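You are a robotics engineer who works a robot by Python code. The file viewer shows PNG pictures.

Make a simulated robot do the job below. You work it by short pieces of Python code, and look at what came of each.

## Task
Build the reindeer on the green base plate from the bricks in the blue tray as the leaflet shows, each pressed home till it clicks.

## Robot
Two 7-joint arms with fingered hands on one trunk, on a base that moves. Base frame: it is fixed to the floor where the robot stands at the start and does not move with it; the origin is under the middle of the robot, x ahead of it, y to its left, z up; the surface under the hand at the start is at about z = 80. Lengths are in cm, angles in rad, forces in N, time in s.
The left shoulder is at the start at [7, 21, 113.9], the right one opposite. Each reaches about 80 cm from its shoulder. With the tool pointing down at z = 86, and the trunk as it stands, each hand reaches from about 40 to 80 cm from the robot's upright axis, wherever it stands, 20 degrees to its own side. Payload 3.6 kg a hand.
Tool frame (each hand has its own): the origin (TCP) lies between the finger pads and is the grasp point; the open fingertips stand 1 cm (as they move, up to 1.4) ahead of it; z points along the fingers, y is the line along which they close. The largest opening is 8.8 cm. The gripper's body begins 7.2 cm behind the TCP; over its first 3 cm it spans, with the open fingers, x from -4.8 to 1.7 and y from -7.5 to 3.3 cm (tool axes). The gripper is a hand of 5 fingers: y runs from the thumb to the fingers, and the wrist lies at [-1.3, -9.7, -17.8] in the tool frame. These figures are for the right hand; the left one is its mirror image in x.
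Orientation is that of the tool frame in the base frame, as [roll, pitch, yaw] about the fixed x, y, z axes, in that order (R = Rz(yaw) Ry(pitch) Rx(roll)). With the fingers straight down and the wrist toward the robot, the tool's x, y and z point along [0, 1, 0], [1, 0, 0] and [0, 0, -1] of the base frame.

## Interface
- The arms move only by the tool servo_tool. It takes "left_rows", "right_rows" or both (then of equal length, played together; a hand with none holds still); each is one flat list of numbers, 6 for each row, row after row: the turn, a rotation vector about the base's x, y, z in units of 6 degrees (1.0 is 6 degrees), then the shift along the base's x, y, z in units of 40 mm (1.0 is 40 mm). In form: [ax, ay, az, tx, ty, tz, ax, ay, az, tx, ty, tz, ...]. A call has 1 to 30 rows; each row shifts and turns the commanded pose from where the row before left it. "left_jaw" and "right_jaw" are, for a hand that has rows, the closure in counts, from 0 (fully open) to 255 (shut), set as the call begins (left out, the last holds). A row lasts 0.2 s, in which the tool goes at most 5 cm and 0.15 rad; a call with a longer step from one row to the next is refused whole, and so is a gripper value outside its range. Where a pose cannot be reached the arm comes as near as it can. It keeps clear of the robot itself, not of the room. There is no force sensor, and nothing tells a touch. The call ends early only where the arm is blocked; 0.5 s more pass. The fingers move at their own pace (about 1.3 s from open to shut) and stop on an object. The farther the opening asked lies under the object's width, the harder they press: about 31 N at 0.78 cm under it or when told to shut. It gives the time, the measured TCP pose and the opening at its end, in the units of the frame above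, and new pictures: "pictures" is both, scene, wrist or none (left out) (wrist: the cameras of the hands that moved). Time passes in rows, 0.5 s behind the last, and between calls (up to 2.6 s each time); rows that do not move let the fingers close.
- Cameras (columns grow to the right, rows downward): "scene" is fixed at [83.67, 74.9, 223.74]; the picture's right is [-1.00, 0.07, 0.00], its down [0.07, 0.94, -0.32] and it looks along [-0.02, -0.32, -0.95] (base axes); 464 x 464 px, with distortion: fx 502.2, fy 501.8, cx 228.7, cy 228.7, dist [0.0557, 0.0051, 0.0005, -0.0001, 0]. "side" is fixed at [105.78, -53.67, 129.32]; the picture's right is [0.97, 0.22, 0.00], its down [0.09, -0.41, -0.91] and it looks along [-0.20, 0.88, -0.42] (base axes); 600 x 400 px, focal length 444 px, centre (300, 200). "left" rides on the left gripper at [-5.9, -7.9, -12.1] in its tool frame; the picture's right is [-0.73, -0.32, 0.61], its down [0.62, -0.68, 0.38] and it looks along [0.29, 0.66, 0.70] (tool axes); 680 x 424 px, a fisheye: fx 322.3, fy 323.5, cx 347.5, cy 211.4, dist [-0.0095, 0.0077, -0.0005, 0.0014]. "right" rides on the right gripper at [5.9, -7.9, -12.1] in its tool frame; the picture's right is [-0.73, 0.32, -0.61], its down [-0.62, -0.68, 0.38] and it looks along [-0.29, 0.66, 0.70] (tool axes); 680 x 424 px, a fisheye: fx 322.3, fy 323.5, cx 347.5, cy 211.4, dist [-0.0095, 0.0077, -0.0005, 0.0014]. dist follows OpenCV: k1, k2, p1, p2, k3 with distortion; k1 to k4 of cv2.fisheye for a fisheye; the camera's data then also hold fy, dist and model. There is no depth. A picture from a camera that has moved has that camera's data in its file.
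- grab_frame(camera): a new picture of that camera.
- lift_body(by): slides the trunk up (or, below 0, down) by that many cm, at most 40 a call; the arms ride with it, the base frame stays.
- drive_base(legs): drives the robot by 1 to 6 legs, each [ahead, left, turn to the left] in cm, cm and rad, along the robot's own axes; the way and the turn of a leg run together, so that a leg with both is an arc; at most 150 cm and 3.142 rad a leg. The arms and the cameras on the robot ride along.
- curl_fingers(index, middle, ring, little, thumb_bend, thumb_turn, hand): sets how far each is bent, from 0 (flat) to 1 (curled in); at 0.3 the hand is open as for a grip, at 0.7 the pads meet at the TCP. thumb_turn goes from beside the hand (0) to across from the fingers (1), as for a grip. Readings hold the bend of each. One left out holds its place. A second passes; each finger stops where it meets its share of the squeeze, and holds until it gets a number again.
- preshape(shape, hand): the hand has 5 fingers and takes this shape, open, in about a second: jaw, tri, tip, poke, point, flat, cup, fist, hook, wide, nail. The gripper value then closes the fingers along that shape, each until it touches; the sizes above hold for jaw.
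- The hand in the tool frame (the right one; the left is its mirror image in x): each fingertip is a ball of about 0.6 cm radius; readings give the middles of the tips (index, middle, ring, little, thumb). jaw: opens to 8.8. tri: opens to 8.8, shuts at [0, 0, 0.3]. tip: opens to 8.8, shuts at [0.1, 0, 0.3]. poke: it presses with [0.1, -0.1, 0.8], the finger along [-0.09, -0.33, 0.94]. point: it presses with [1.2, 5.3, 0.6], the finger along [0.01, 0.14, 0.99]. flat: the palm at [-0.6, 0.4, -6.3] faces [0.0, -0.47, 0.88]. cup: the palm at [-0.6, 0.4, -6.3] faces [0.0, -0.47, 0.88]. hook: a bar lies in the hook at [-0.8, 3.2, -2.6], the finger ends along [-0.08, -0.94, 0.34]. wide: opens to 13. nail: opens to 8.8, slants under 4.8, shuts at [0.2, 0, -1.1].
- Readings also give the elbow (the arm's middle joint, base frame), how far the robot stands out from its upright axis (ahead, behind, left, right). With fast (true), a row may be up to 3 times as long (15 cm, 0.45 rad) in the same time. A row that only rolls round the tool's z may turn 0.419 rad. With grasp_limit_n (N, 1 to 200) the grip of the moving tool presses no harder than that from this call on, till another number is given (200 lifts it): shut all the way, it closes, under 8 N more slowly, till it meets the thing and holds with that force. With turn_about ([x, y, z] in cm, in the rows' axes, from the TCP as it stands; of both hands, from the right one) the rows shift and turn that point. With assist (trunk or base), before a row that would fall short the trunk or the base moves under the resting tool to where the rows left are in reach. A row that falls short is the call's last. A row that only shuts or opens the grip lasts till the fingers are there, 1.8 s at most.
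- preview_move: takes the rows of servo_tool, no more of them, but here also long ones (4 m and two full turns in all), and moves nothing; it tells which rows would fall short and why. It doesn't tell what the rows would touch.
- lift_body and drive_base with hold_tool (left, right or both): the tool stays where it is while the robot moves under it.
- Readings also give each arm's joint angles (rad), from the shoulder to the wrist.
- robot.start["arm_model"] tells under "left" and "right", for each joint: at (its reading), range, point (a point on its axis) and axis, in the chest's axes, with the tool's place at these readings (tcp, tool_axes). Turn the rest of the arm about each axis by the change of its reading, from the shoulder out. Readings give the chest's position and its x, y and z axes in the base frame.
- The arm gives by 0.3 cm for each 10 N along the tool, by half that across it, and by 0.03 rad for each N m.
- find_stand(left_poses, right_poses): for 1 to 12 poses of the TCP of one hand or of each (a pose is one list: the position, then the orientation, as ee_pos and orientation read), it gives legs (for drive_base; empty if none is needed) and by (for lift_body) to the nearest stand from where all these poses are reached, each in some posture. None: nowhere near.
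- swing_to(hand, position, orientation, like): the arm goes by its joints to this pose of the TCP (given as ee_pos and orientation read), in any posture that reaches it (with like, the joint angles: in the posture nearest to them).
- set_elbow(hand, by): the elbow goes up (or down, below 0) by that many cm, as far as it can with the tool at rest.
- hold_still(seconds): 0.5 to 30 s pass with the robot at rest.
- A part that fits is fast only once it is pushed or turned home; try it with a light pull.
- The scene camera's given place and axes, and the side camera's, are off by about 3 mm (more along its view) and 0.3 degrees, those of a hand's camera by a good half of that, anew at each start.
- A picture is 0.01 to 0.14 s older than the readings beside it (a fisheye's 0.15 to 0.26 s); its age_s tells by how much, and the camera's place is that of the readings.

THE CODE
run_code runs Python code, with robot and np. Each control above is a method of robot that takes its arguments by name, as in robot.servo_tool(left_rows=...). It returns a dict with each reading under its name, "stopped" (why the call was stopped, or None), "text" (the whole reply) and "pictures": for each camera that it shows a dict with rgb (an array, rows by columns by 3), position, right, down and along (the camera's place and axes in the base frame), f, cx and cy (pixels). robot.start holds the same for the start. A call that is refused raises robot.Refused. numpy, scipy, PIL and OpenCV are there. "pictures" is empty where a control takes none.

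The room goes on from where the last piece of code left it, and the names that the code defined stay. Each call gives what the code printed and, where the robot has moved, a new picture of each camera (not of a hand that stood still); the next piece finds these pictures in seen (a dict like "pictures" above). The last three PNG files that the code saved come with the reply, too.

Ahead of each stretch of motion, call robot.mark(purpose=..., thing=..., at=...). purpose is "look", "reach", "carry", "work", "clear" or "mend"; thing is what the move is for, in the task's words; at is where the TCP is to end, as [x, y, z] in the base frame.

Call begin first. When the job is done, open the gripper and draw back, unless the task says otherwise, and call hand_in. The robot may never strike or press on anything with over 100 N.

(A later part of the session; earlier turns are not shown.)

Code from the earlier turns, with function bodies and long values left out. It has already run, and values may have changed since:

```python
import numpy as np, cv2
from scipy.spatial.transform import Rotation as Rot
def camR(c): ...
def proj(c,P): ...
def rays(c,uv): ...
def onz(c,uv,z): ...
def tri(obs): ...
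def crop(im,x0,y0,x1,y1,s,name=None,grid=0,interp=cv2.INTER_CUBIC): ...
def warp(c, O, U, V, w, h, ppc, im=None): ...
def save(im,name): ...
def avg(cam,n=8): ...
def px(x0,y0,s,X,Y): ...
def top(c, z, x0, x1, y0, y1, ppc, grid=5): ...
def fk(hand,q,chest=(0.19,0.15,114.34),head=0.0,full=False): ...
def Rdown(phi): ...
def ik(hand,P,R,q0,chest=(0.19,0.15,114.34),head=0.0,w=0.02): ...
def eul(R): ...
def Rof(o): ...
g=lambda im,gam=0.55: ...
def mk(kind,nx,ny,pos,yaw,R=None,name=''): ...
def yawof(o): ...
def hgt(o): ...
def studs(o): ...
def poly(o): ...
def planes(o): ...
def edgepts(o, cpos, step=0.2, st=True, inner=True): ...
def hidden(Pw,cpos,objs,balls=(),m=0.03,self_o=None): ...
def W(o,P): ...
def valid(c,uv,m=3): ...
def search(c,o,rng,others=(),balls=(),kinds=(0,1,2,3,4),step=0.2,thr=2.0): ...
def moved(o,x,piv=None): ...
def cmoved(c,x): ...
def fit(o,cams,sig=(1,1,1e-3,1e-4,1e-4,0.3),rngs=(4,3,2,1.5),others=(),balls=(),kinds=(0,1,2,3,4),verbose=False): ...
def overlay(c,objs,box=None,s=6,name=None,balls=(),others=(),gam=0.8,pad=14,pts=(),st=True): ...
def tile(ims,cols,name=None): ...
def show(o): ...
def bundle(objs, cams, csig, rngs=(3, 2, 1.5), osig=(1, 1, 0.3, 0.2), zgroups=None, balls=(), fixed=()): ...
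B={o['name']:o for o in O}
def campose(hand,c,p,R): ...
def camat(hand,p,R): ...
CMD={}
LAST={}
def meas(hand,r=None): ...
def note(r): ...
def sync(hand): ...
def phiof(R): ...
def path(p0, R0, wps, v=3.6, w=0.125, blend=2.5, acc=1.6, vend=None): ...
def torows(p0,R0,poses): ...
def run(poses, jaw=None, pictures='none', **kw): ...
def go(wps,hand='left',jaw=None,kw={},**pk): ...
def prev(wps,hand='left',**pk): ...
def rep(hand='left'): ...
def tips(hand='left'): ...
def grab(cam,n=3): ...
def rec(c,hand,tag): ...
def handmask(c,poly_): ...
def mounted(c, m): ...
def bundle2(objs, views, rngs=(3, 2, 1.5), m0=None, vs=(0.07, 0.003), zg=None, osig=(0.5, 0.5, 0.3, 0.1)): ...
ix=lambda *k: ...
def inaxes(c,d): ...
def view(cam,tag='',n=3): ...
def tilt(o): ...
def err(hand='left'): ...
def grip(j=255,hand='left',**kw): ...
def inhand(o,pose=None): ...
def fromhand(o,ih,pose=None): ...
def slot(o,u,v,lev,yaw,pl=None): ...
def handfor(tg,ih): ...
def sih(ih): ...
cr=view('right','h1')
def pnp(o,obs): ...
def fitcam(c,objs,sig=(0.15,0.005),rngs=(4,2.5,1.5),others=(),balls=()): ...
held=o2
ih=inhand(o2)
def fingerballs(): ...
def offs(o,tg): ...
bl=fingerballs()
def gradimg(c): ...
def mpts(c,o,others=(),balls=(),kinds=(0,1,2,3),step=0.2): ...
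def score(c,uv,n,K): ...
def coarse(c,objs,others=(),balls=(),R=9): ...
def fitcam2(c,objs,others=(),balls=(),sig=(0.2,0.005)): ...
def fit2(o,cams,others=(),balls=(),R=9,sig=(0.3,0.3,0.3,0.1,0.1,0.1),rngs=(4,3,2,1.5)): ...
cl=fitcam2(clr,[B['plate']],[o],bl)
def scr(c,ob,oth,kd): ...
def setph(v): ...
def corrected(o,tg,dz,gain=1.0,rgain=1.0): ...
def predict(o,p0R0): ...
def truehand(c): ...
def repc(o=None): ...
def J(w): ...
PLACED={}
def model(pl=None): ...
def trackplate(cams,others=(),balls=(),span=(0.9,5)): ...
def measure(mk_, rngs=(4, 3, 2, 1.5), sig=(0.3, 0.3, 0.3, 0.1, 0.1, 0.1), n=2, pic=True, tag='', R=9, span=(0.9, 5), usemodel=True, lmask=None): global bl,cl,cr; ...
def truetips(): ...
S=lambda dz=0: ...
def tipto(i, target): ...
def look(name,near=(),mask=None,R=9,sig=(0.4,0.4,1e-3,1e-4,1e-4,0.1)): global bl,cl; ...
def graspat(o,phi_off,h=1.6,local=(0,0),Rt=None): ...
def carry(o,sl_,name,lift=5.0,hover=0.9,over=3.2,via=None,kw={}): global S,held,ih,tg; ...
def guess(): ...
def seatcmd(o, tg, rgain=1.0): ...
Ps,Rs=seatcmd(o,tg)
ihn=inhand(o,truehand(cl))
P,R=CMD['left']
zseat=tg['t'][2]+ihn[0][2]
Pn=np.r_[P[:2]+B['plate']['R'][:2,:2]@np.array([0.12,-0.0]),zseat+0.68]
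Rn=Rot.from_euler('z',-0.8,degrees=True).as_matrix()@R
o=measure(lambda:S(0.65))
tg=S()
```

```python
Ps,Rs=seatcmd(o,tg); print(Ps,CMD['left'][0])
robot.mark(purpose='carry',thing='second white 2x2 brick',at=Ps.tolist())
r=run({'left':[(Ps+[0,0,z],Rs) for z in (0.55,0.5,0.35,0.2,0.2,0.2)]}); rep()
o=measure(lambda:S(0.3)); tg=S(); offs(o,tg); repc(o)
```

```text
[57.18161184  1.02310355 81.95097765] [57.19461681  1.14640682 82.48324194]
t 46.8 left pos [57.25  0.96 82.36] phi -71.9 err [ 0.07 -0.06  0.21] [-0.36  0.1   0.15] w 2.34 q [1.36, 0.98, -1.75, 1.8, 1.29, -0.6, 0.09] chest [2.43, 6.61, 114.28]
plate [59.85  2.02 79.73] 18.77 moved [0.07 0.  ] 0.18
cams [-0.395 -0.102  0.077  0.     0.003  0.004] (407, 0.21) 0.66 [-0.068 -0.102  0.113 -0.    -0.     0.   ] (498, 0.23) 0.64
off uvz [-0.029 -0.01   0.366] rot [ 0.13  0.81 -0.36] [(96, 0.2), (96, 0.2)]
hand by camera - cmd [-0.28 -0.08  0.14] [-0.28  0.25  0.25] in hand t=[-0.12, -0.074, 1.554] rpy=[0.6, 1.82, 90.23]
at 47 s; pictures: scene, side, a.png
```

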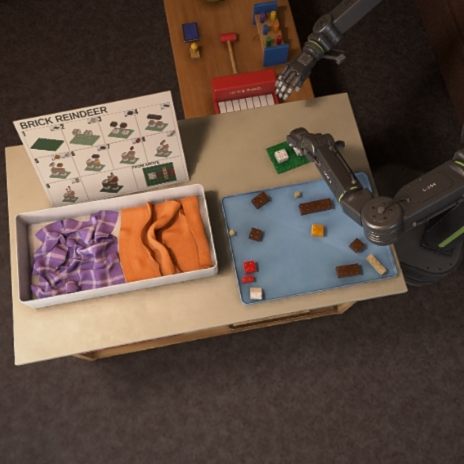

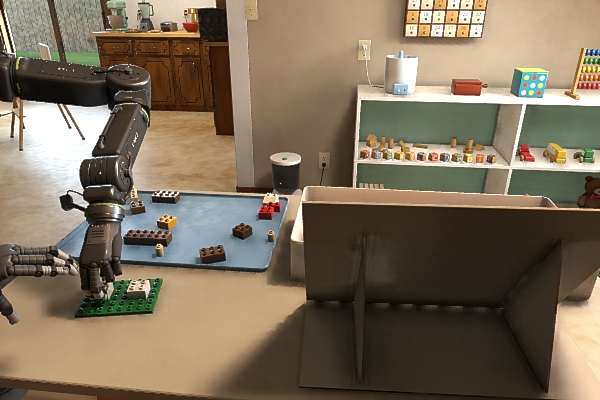

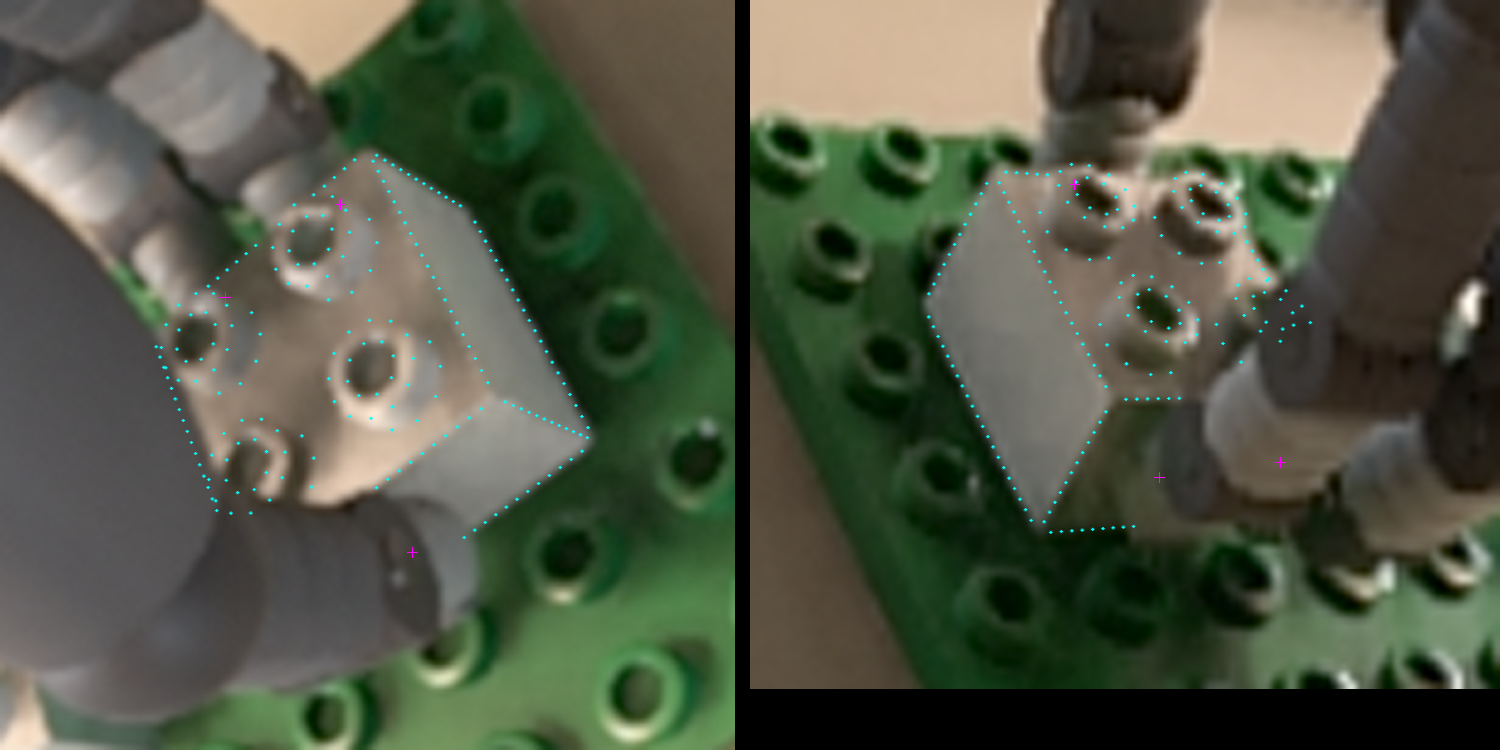

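```python
robot.mark(purpose='work',thing='second white 2x2 brick',at=Ps.tolist())
r=run({'left':[(Ps+[0,0,z],Rs) for z in (-0.05,-0.35,-0.65,-0.9,-0.9,-0.9)]}); rep(); print(LAST['left_fingertips'])
o=measure(lambda:S(0.1)); tg=S(); offs(o,tg); repc(o)
```

```text
t 48.1 left pos [57.24  0.89 81.94] phi -71.9 err [ 0.06 -0.13  0.89] [-0.02 -0.22  0.15] w 2.41 q [1.35, 0.97, -1.75, 1.79, 1.28, -0.6, 0.09] chest [2.27, 6.6, 114.32]
[[-0.71, 1.57, 0.3], [0.79, 1.75, 0.27], [2.05, -0.4, -5.48], [3.08, -0.52, -5.85], [0.08, -2.21, 0.22]]
plate [59.97  1.94 79.73] 18.75 moved [ 0.13 -0.08] -0.02
cams [-0.322 -0.224  0.072 -0.001  0.003  0.004] (410, 0.21) 0.68 [-0.078 -0.099  0.107 -0.    -0.001  0.   ] (486, 0.19) 0.61
off uvz [-0.033  0.     0.168] rot [ 0.17  0.62 -0.38] [(94, 0.19), (96, 0.15)]
hand by camera - cmd [-0.19 -0.27  0.94] [-0.07  0.02  0.29] in hand t=[-0.059, -0.175, 1.45] rpy=[0.51, 1.93, 90.14]
at 48 s; pictures: scene, left, side, a.png
```

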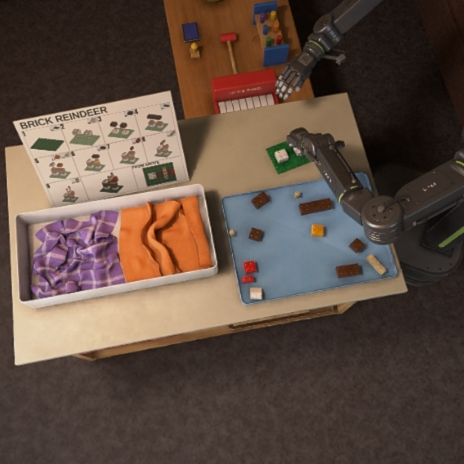

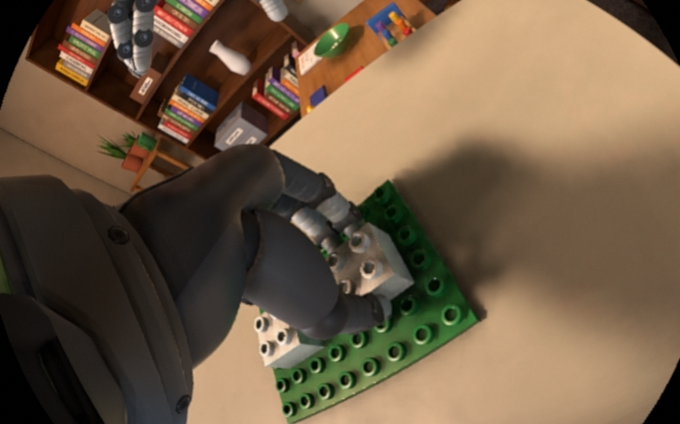

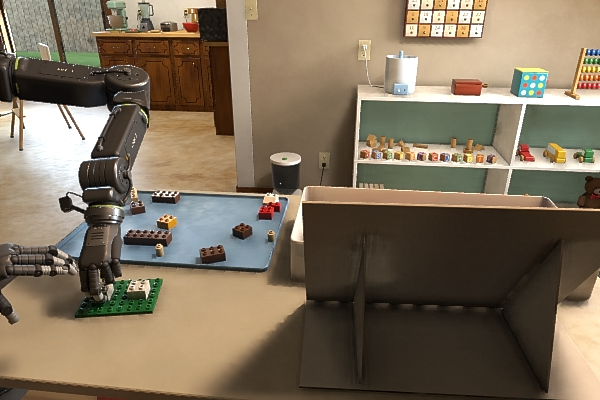

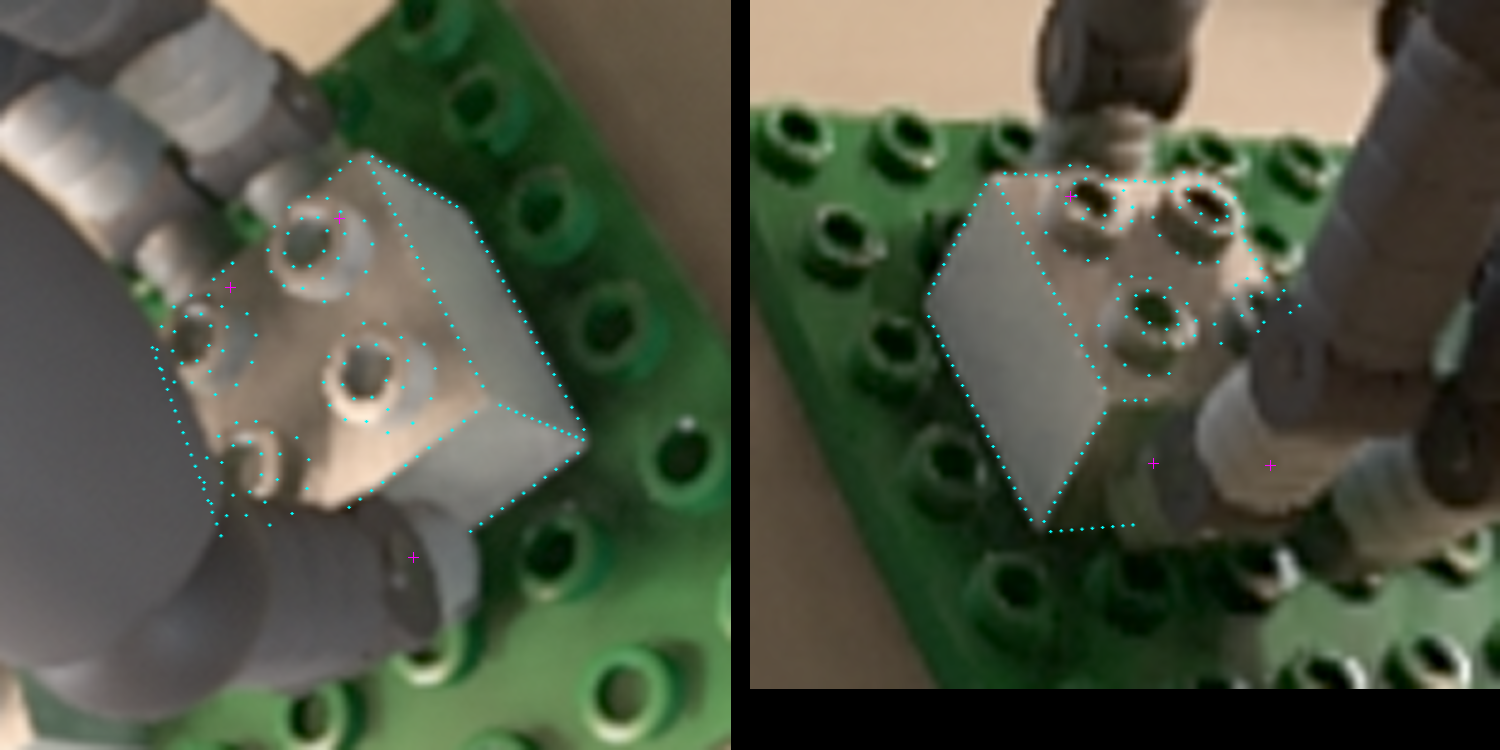

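```python
zb=tg['t'][2]
robot.mark(purpose='mend',thing='second white 2x2 brick',at=[Ps[0],Ps[1],zb+2.0])
r=run({'left':[(Ps+[0,0,z],Rs) for z in (-0.3,0.1)]})
Pu=np.r_[Ps[:2],zb+0.17+1.88]
r=run({'left':[(Ps+[0,0,0.1],Rs)]*2+[(Pu,Rs)]},{'left':J(3.9)}); rep(); print(LAST['left_fingertips'])
r=grip(255,grasp_limit_n=14); rep(); print(LAST['left_fingertips'])
Ps2=np.r_[Ps[:2],zb+1.88]
robot.mark(purpose='work',thing='second white 2x2 brick',at=Ps2.tolist())
r=run({'left':[(Ps2+[0,0,z],Rs) for z in (-0.1,-0.4,-0.7,-0.95,-0.95,-0.95)]}); rep(); print(LAST['left_fingertips'])
o=measure(lambda:S(0.05)); tg=S(); offs(o,tg); repc(o)
```

```text
t 51.3 left pos [57.11  1.07 82.43] phi -72.0 err [-0.07  0.05  0.01] [ 0.11 -0.05  0.1 ] w 3.94 q [1.36, 0.98, -1.74, 1.81, 1.28, -0.61, 0.09] chest [2.46, 6.57, 114.37]
[[-0.74, 2.61, 0.37], [0.67, 2.55, 0.28], [2.06, -0.44, -4.77], [3.03, -0.65, -5.15], [0.04, -2.7, 0.3]]
t 52.6 left pos [57.12  1.08 82.42] phi -72.0 err [-0.06  0.06  0.  ] [ 0.05 -0.07  0.1 ] w 2.67 q [1.36, 0.98, -1.74, 1.81, 1.28, -0.61, 0.09] chest [2.47, 6.57, 114.37]
[[-0.67, 1.93, 0.27], [0.7, 1.9, 0.3], [2.08, -0.53, -4.88], [3.05, -0.69, -5.47], [0.01, -2.02, 0.25]]
t 54.0 left pos [57.22  0.88 82.01] phi -71.9 err [ 0.04 -0.14  0.71] [-0.16 -0.14  0.15] w 2.67 q [1.35, 0.97, -1.74, 1.79, 1.27, -0.6, 0.09] chest [2.38, 6.6, 114.34]
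[[-0.77, 1.8, 0.3], [0.76, 1.77, 0.22], [2.14, -0.48, -5.49], [3.04, -0.56, -5.88], [0.07, -2.02, 0.21]]
plate [59.96  1.89 79.73] 18.69 moved [-0.01 -0.05] -0.06
cams [-0.228 -0.104  0.129 -0.     0.004  0.004] (415, 0.23) 0.67 [-0.059 -0.076  0.111 -0.001 -0.001  0.   ] (493, 0.21) 0.62
off uvz [-0.032 -0.002  0.021] rot [-0.08  0.71 -0.3 ] [(97, 0.19), (90, 0.21)]
hand by camera - cmd [-0.2  -0.11  0.71] [-0.11 -0.06  0.29] in hand t=[-0.143, 0.018, 1.619] rpy=[0.33, 2.07, 90.17]
at 54 s; pictures: scene, side, a.png
```

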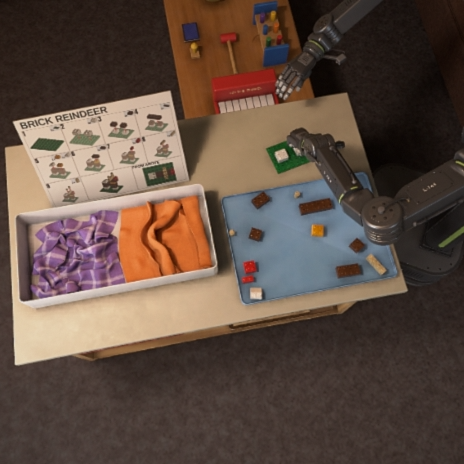

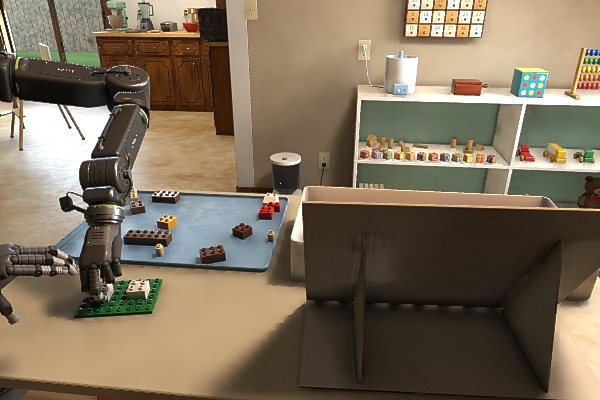

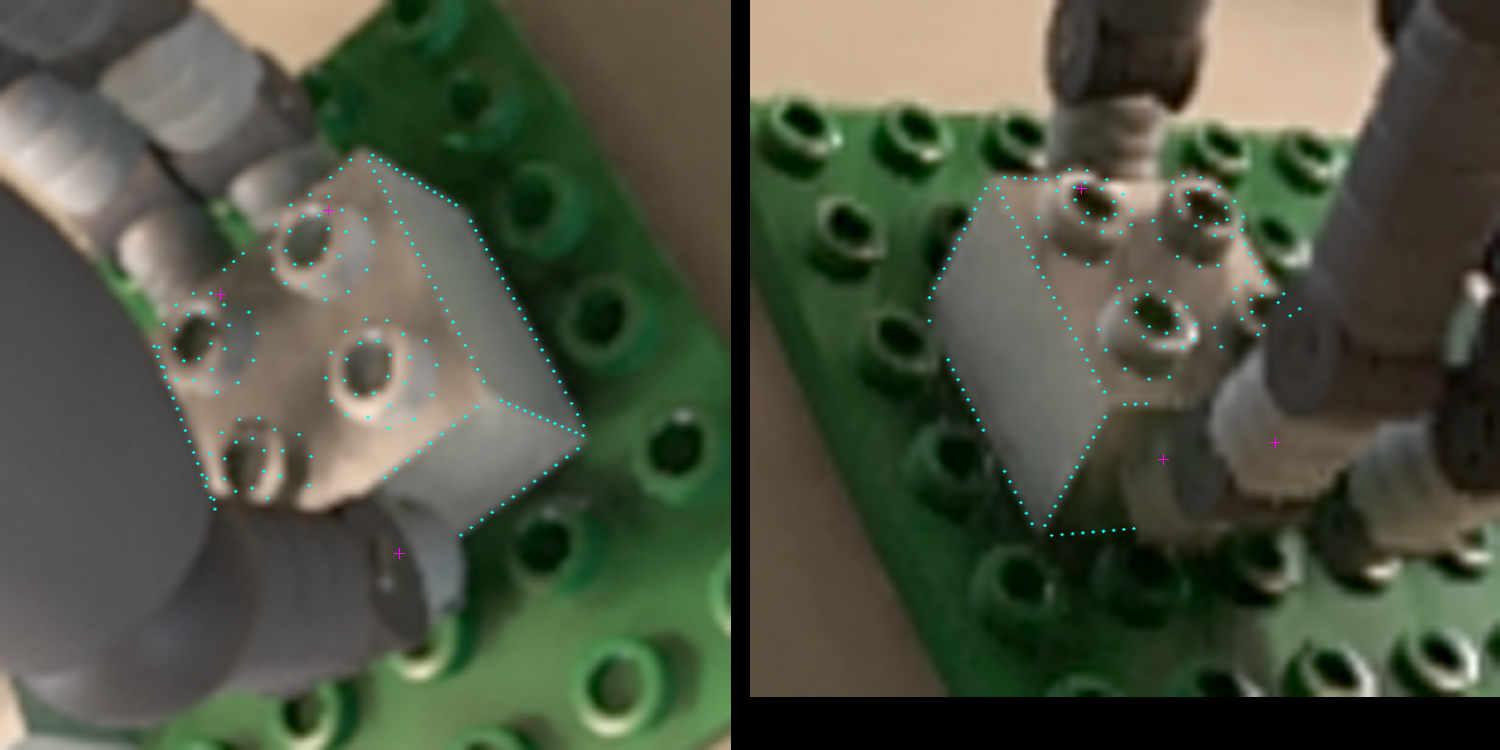

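```python
PLACED['wA']=(held,-3.2,0,0,0)
def unload(dz):
    P,R=CMD['left']; return run({'left':[(P+[0,0,dz*0.55],R),(P+[0,0,dz],R)]})
def leave(wps,w,lift,wait=2,settle=2,**pk):
    P,R=CMD['left']; k=dict(acc=1.2,blend=2.0,vend=0.7); k.update(pk)
    ps=[(P,R)]*wait+path(P,R,[(P+[0,0,lift],R)]+wps,**k); ps+=[ps[-1]]*settle
    t=robot.preview_move(left_rows=torows(P,R,ps))['text']
    if not t.startswith('every row'): print(t); raise SystemExit
    r=run({'left':ps},None if w is None else {'left':J(w)}); rep(); print(LAST['left_fingertips'])
o=B['bB']; Rg=Rdown(yawof(o)); Pg=np.r_[o['t'][:2],81.55]
robot.mark(purpose='clear',thing='second white 2x2 brick',at=(CMD['left'][0]+[0,0,5]).tolist())
unload(0.8)
robot.mark(purpose='reach',thing='brown 2x2 brick',at=Pg.tolist())
leave([(Pg+[0,0,5],Rg),(Pg,Rg)],4.8,4.5)
o=look('bB',sig=(0.4,0.4,0.2,1e-4,1e-4,0.1)); print(sih(inhand(o,truehand(cl))))
```

```text
t 60.9 left pos [73.52 28.47 81.54] phi -22.0 err [-0.03 -0.06 -0.01] [-0.27 -0.05  0.  ] w 4.75 q [1.35, 1.26, -1.78, 1.33, 1.46, -0.51, 0.23] chest [2.55, 6.65, 114.28]
[[-0.78, 2.95, 0.26], [0.88, 2.95, 0.39], [2.09, -0.59, -4.73], [3.11, -0.72, -5.15], [-0.04, -3.1, 0.26]]
bB t=[73.605, 28.286, 79.974] rpy=[0.0, 0.0, -23.06] [(117, 0.32)] was [73.55 28.53 79.94] -22.0
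in hand t=[-0.04, 0.162, 1.423] rpy=[0.14, 0.15, -0.92]
at 61 s; pictures: scene, left, side, a.png
```

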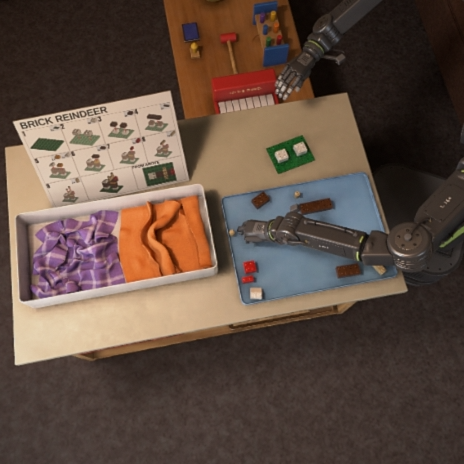

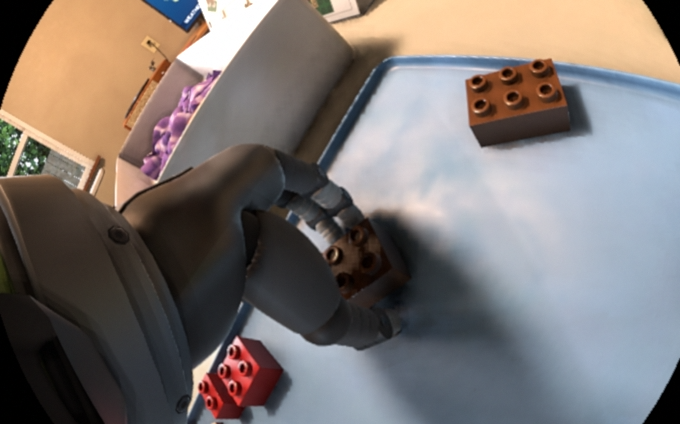

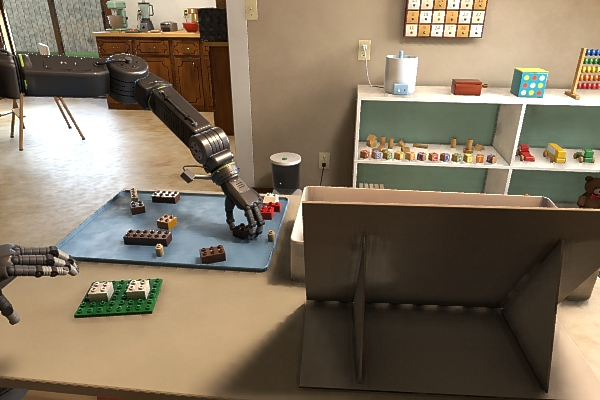

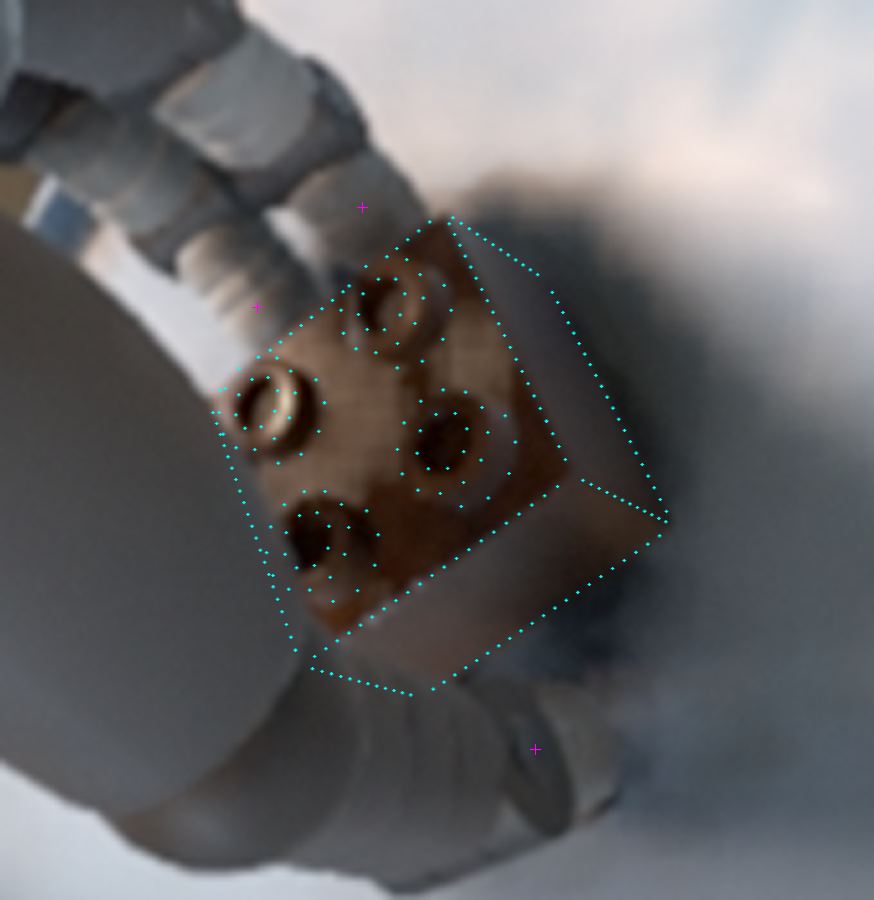

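```python
B['bB']=o
r=grip(255,grasp_limit_n=7.5); print(LAST['left_fingertips'])
o=look('bB',sig=(0.4,0.4,0.1,0.02,0.02,0.1)); print(sih(inhand(o,truehand(cl))))
BIAS=np.array([-0.2,-0.05,0.0])
def carry(o,sl_,name,lift=5.0,hover=0.8,over=3.2,via=None,force=14,Rfix=None):
    global held,ih,S,tg
    held=o; ih=inhand(o,truehand(cl)); S=lambda dz=0:moved(slot(held,*sl_),np.array([0,0,dz,0,0,0])); tg=S()
    P,R=handfor(tg,ih); P=P-BIAS; p0,R0=CMD['left']
    robot.mark(purpose='carry',thing=name,at=P.tolist())
    wps=[(p0+[0,0,lift],R0)]+(via or [])+[(P+[0,0,over],R),(P+[0,0,hover],R)]
    ps=path(p0,R0,wps,acc=1.2,blend=2.0,vend=0.7); ps+=[ps[-1]]*3
    t=robot.preview_move(left_rows=torows(p0,R0,ps))['text']
    if not t.startswith('every row'): print(t); raise SystemExit
    r=run({'left':ps},{'left':255},grasp_limit_n=force); rep(); print(LAST['left_fingertips'])
carry(o,(3.2,0,1,-90),'brown 2x2 brick',lift=5.5)
o=measure(guess); tg=S(); offs(o,tg); repc(o)
```

```text
[[-0.67, 1.76, 0.31], [0.84, 1.73, 0.33], [2.13, -0.65, -4.9], [2.93, -0.68, -5.4], [-0.06, -2.24, 0.17]]
bB t=[73.51, 28.514, 79.965] rpy=[-0.07, -0.13, -21.46] [(87, 0.24)] was [73.61 28.29 79.97] -23.1
in hand t=[-0.002, -0.133, 1.393] rpy=[0.05, 0.09, 0.61]
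t 65.9 left pos [63.3   2.65 84.5 ] phi -71.8 err [ 0.07 -0.19  0.02] [-0.14  0.1   0.14] w 2.51 q [1.36, 0.95, -1.66, 1.56, 1.63, -0.68, -0.29] chest [2.65, 6.55, 114.51]
[[-0.67, 1.7, 0.38], [0.75, 1.65, 0.2], [2.1, -0.5, -5.51], [3.1, -0.57, -5.86], [0.0, -2.23, 0.21]]
plate [60.07  1.92 79.73] 18.35 moved [0.11 0.03] -0.34
cams [-0.173 -0.149 -0.028 -0.004 -0.003  0.002] (645, 0.25) 0.73 [ 0.012  0.007 -0.047  0.001 -0.001  0.   ] (714, 0.22) 0.71
off uvz [-0.046 -0.201  0.956] rot [-0.29  1.    1.33] [(91, 0.3), (94, 0.28)]
hand by camera - cmd [-0.03 -0.19  0.02] [-0.49 -0.01  0.19] in hand t=[-0.048, -0.102, 1.257] rpy=[-0.8, 0.28, 1.41]
at 66 s; pictures: scene, left, side, a.png
```

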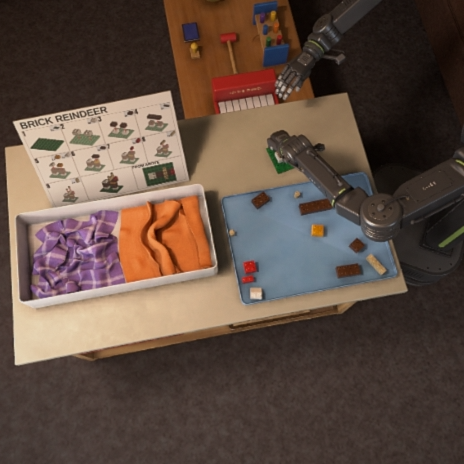

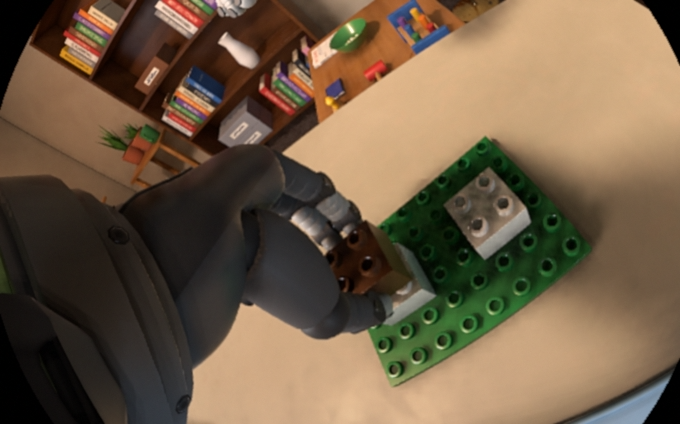

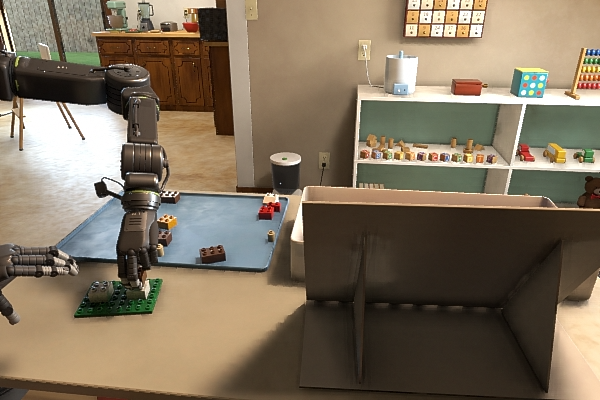

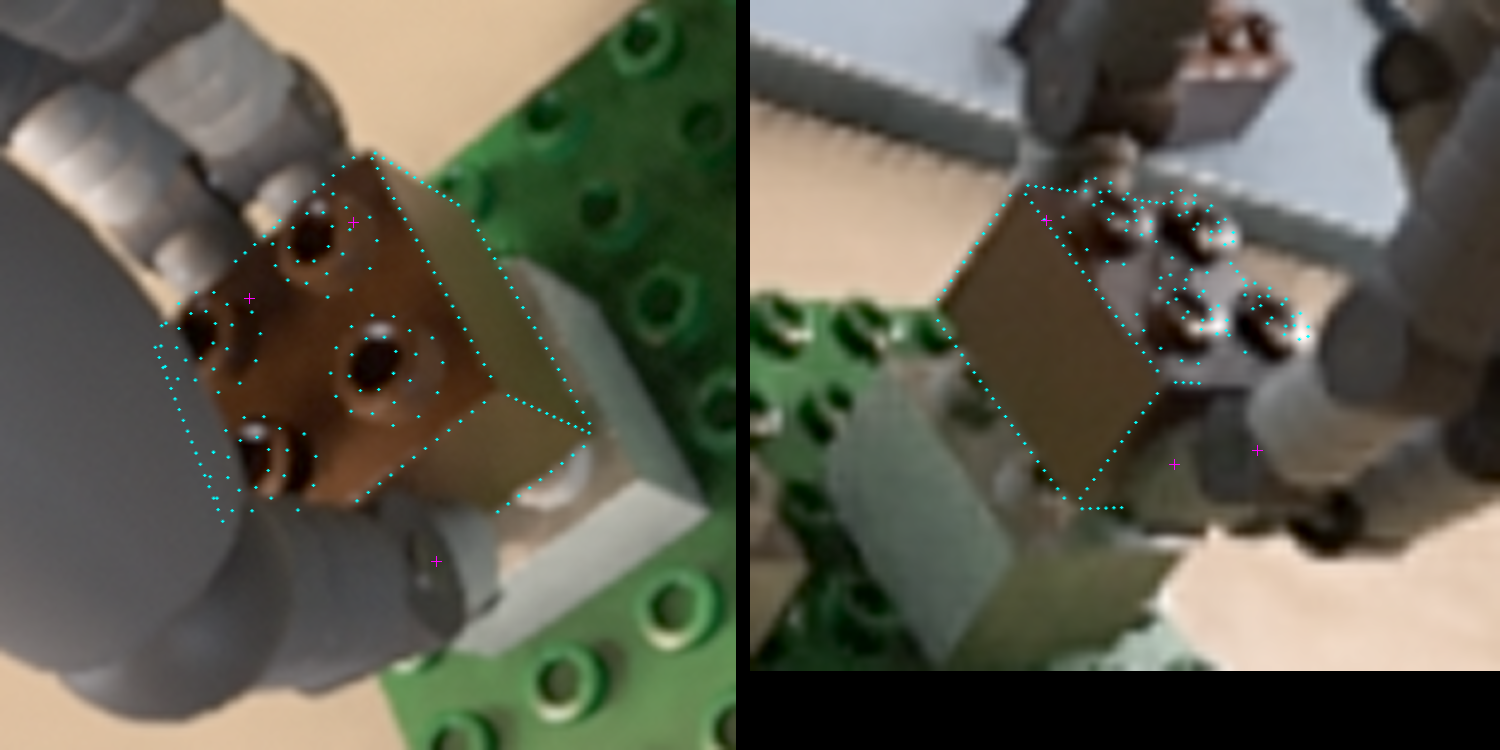

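```python
def seton(o,tg,name,zs=(0.62,0.52,0.36,0.22,0.22,0.22),rgain=1.0):
    global Ps,Rs
    Ps,Rs=seatcmd(o,tg,rgain); robot.mark(purpose='carry',thing=name,at=Ps.tolist())
    run({'left':[(Ps+[0,0,z],Rs) for z in zs]}); rep()
def press(name,depth=0.95,**kw):
    robot.mark(purpose='work',thing=name,at=Ps.tolist()); z0=CMD['left'][0][2]-Ps[2]; n=max(1,int(np.ceil((z0+depth)/0.32)))
    run({'left':[(Ps+[0,0,z],Rs) for z in list(np.linspace(z0,-depth,n+1)[1:])+[-depth]*2]},**kw); rep(); print(LAST['left_fingertips'])
seton(o,tg,'brown 2x2 brick')
o=measure(lambda:S(0.35)); tg=S(); d,r_=offs(o,tg); repc(o)
```

```text
t 67.2 left pos [63.16  2.88 83.99] phi -73.2 err [-0.03 -0.16  0.22] [ 0.07 -0.    0.03] w 2.52 q [1.35, 0.95, -1.66, 1.56, 1.62, -0.68, -0.32] chest [2.6, 6.56, 114.52]
plate [59.96  1.9  79.73] 18.25 moved [-0.11 -0.02] -0.1
cams [-0.239 -0.107  0.056 -0.004 -0.002  0.001] (633, 0.25) 0.74 [ 0.01   0.003 -0.03   0.    -0.001  0.   ] (708, 0.21) 0.72
off uvz [ 0.02  -0.034  0.354] rot [-0.38  0.31 -0.32] [(89, 0.35), (95, 0.21)]
hand by camera - cmd [-0.1  -0.25  0.09] [-0.16 -0.19  0.04] in hand t=[-0.064, -0.104, 1.218] rpy=[-1.39, -0.37, 1.14]
at 67 s; pictures: scene, left, side, a.png
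```

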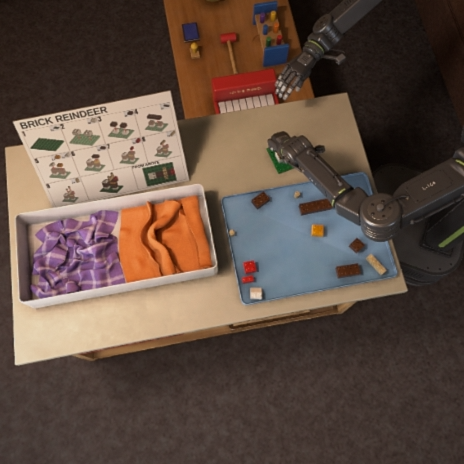

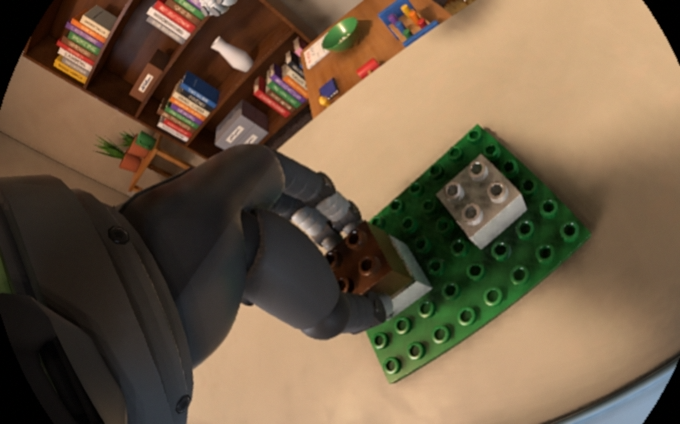

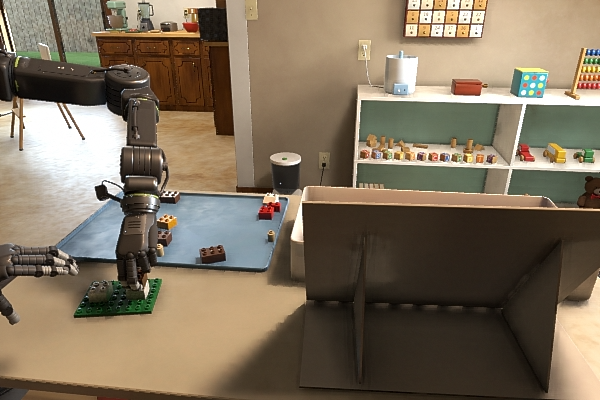

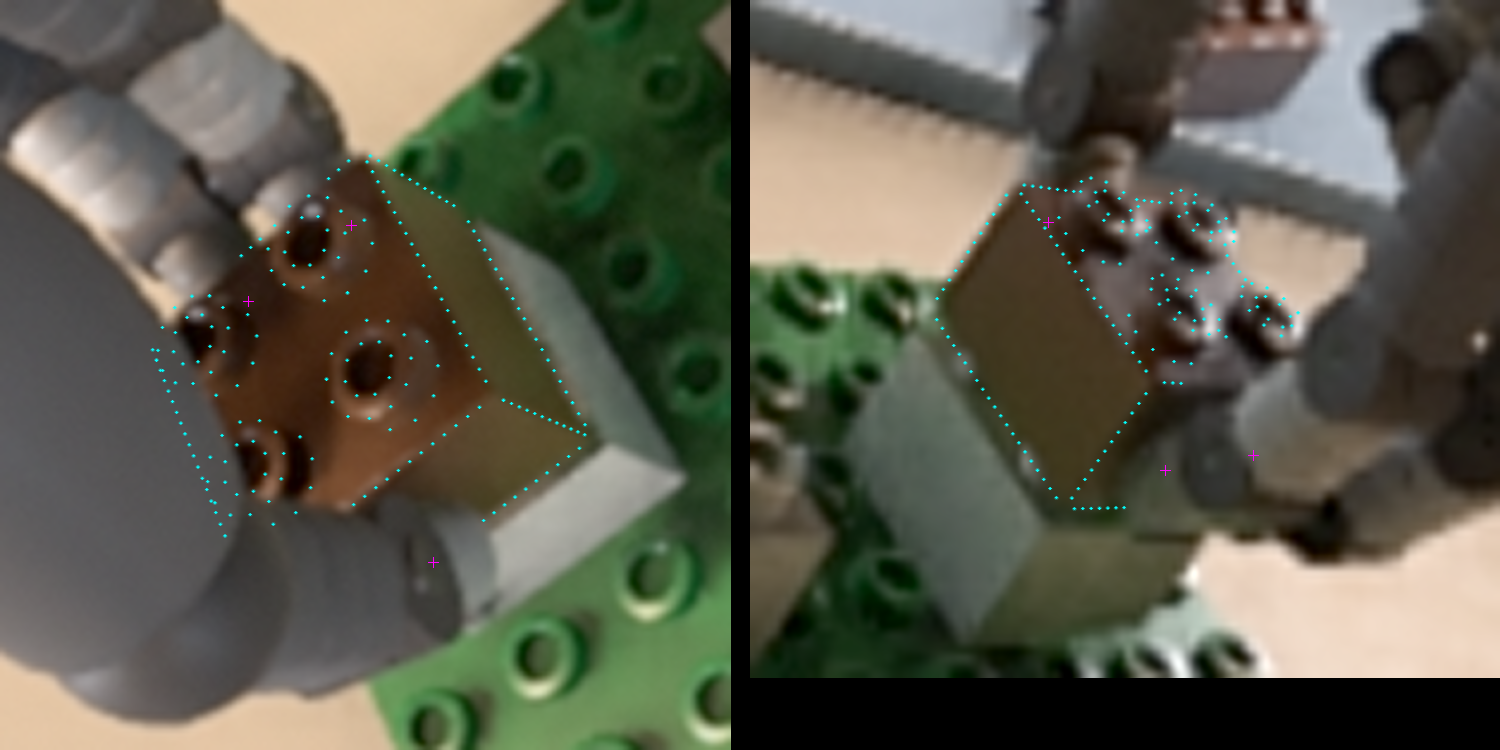

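```python
press('brown 2x2 brick',0.95)
o=measure(lambda:S(0.05)); tg=S(); d,r_=offs(o,tg); repc(o)
```

```text
t 68.6 left pos [63.15  2.79 83.17] phi -73.2 err [-0.04 -0.25  0.57] [-0.06 -0.16  0.09] w 2.65 q [1.33, 0.94, -1.66, 1.54, 1.62, -0.66, -0.33] chest [2.36, 6.62, 114.56]
[[-0.7, 1.63, 0.27], [0.62, 1.61, 0.3], [2.09, -0.44, -5.5], [3.1, -0.57, -5.86], [0.0, -2.23, 0.21]]
plate [59.94  1.87 79.73] 18.3 moved [-0.02 -0.03] 0.05
cams [-0.172 -0.18   0.17  -0.003 -0.002  0.003] (606, 0.23) 0.74 [-0.061 -0.115  0.104 -0.    -0.001  0.001] (693, 0.2) 0.7
off uvz [ 0.045 -0.008  0.002] rot [-0.28 -0.27 -0.17] [(87, 0.4), (96, 0.2)]
hand by camera - cmd [-0.11 -0.33  0.67] [-0.23 -0.27  0.12] in hand t=[-0.031, -0.194, 0.973] rpy=[-0.87, -0.16, 1.26]
at 69 s; pictures: scene, left, side, a.png
```

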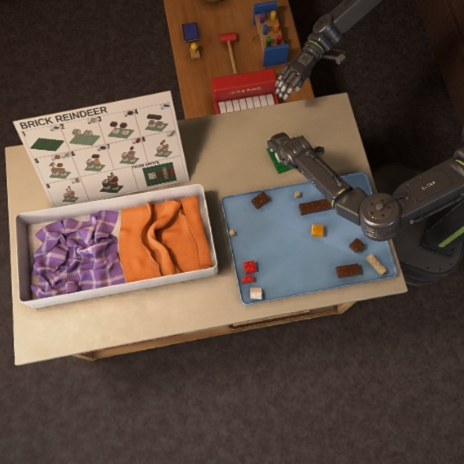

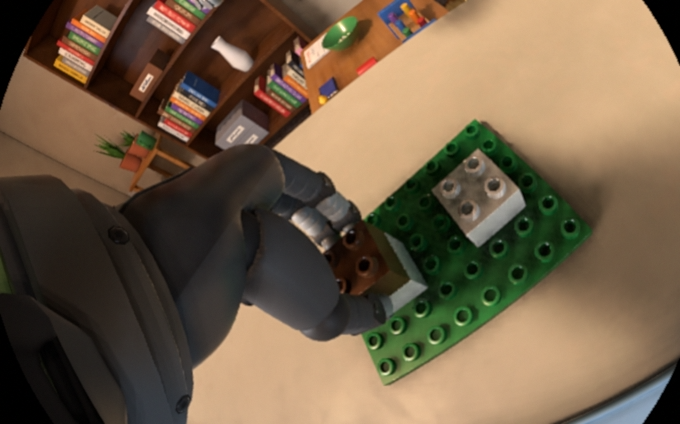

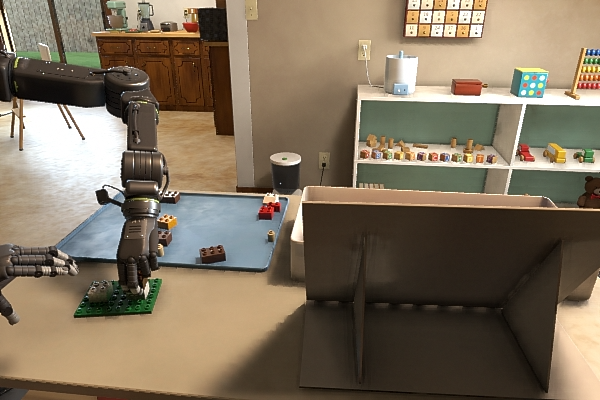

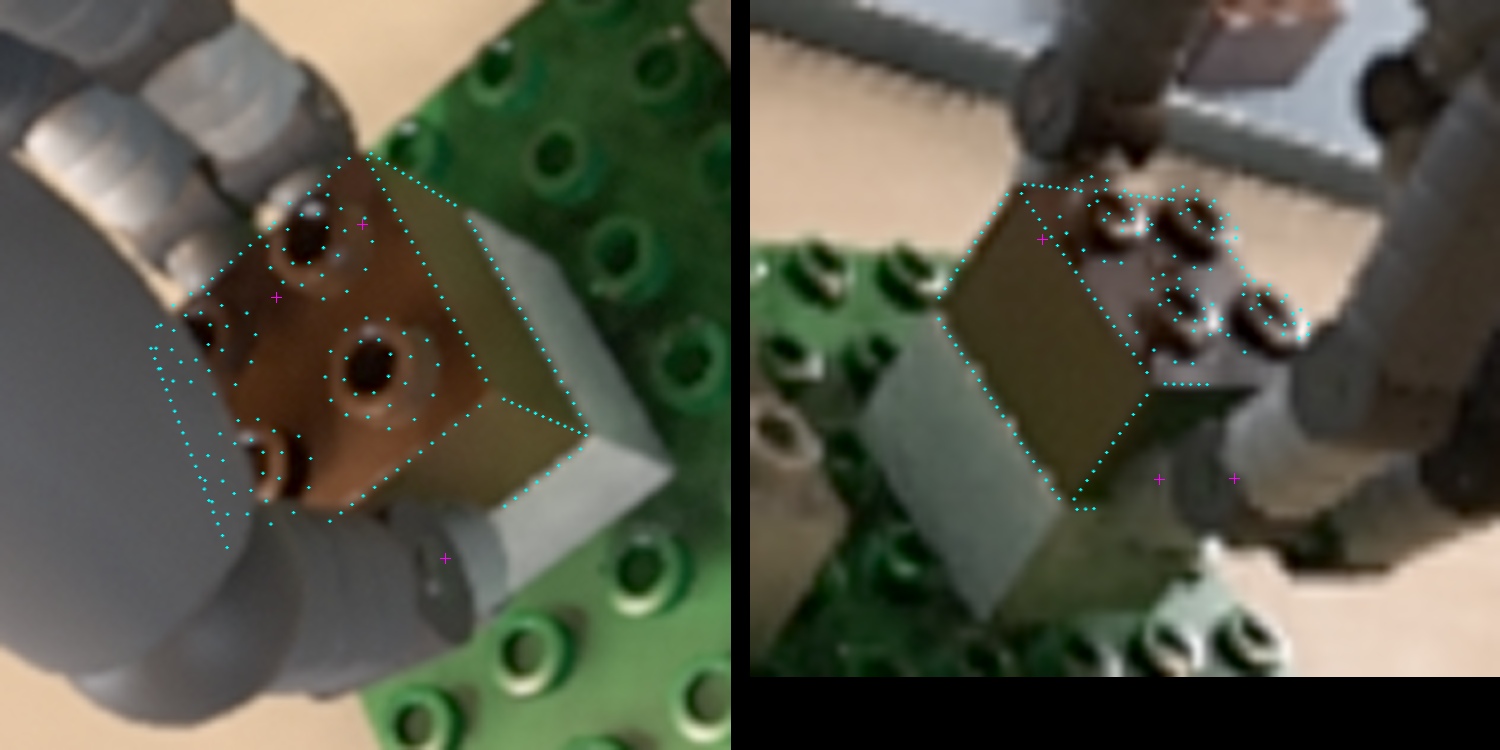

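```python
PLACED['bB']=(held,3.2,0,1,-90)
for k in ('bA','tan','b4'): B[k]=moved(B[k],np.array([0.2,-0.2,0.15,0,0,0]))
o=B['bA']; Rg=Rdown(yawof(o)); Pg=np.r_[o['t'][:2],81.75]
robot.mark(purpose='clear',thing='brown 2x2 brick',at=(CMD['left'][0]+[0,0,5]).tolist())
unload(0.75)
robot.mark(purpose='reach',thing='second brown 2x2 brick',at=Pg.tolist())
leave([(Pg+[0,0,5],Rg),(Pg+[0,0,2.0],Rg)],4.5,4.5)
o=look('bA',near=('tan',),sig=(0.4,0.4,0.15,1e-4,1e-4,0.1)); print(sih(inhand(o,truehand(cl))))
```

```text
t 74.6 left pos [44.09 33.66 83.72] phi -50.6 err [-0.02 -0.19 -0.03] [ 0.06 -0.02 -0.06] w 4.49 q [1.38, 2.14, -1.96, 2.24, 1.68, -0.49, -0.58] chest [2.37, 6.59, 114.4]
[[-0.7, 2.78, 0.31], [0.74, 2.92, 0.36], [2.12, -0.56, -4.61], [2.99, -0.7, -5.21], [0.02, -2.89, 0.21]]
bA t=[44.192, 33.857, 79.993] rpy=[0.0, 0.0, -50.03] [(119, 0.18)] was [44.11 33.85 80.09] -50.5
in hand t=[0.123, -0.0, 3.677] rpy=[-0.08, -0.13, 0.59]
at 75 s; pictures: scene, left, side, a.png
```

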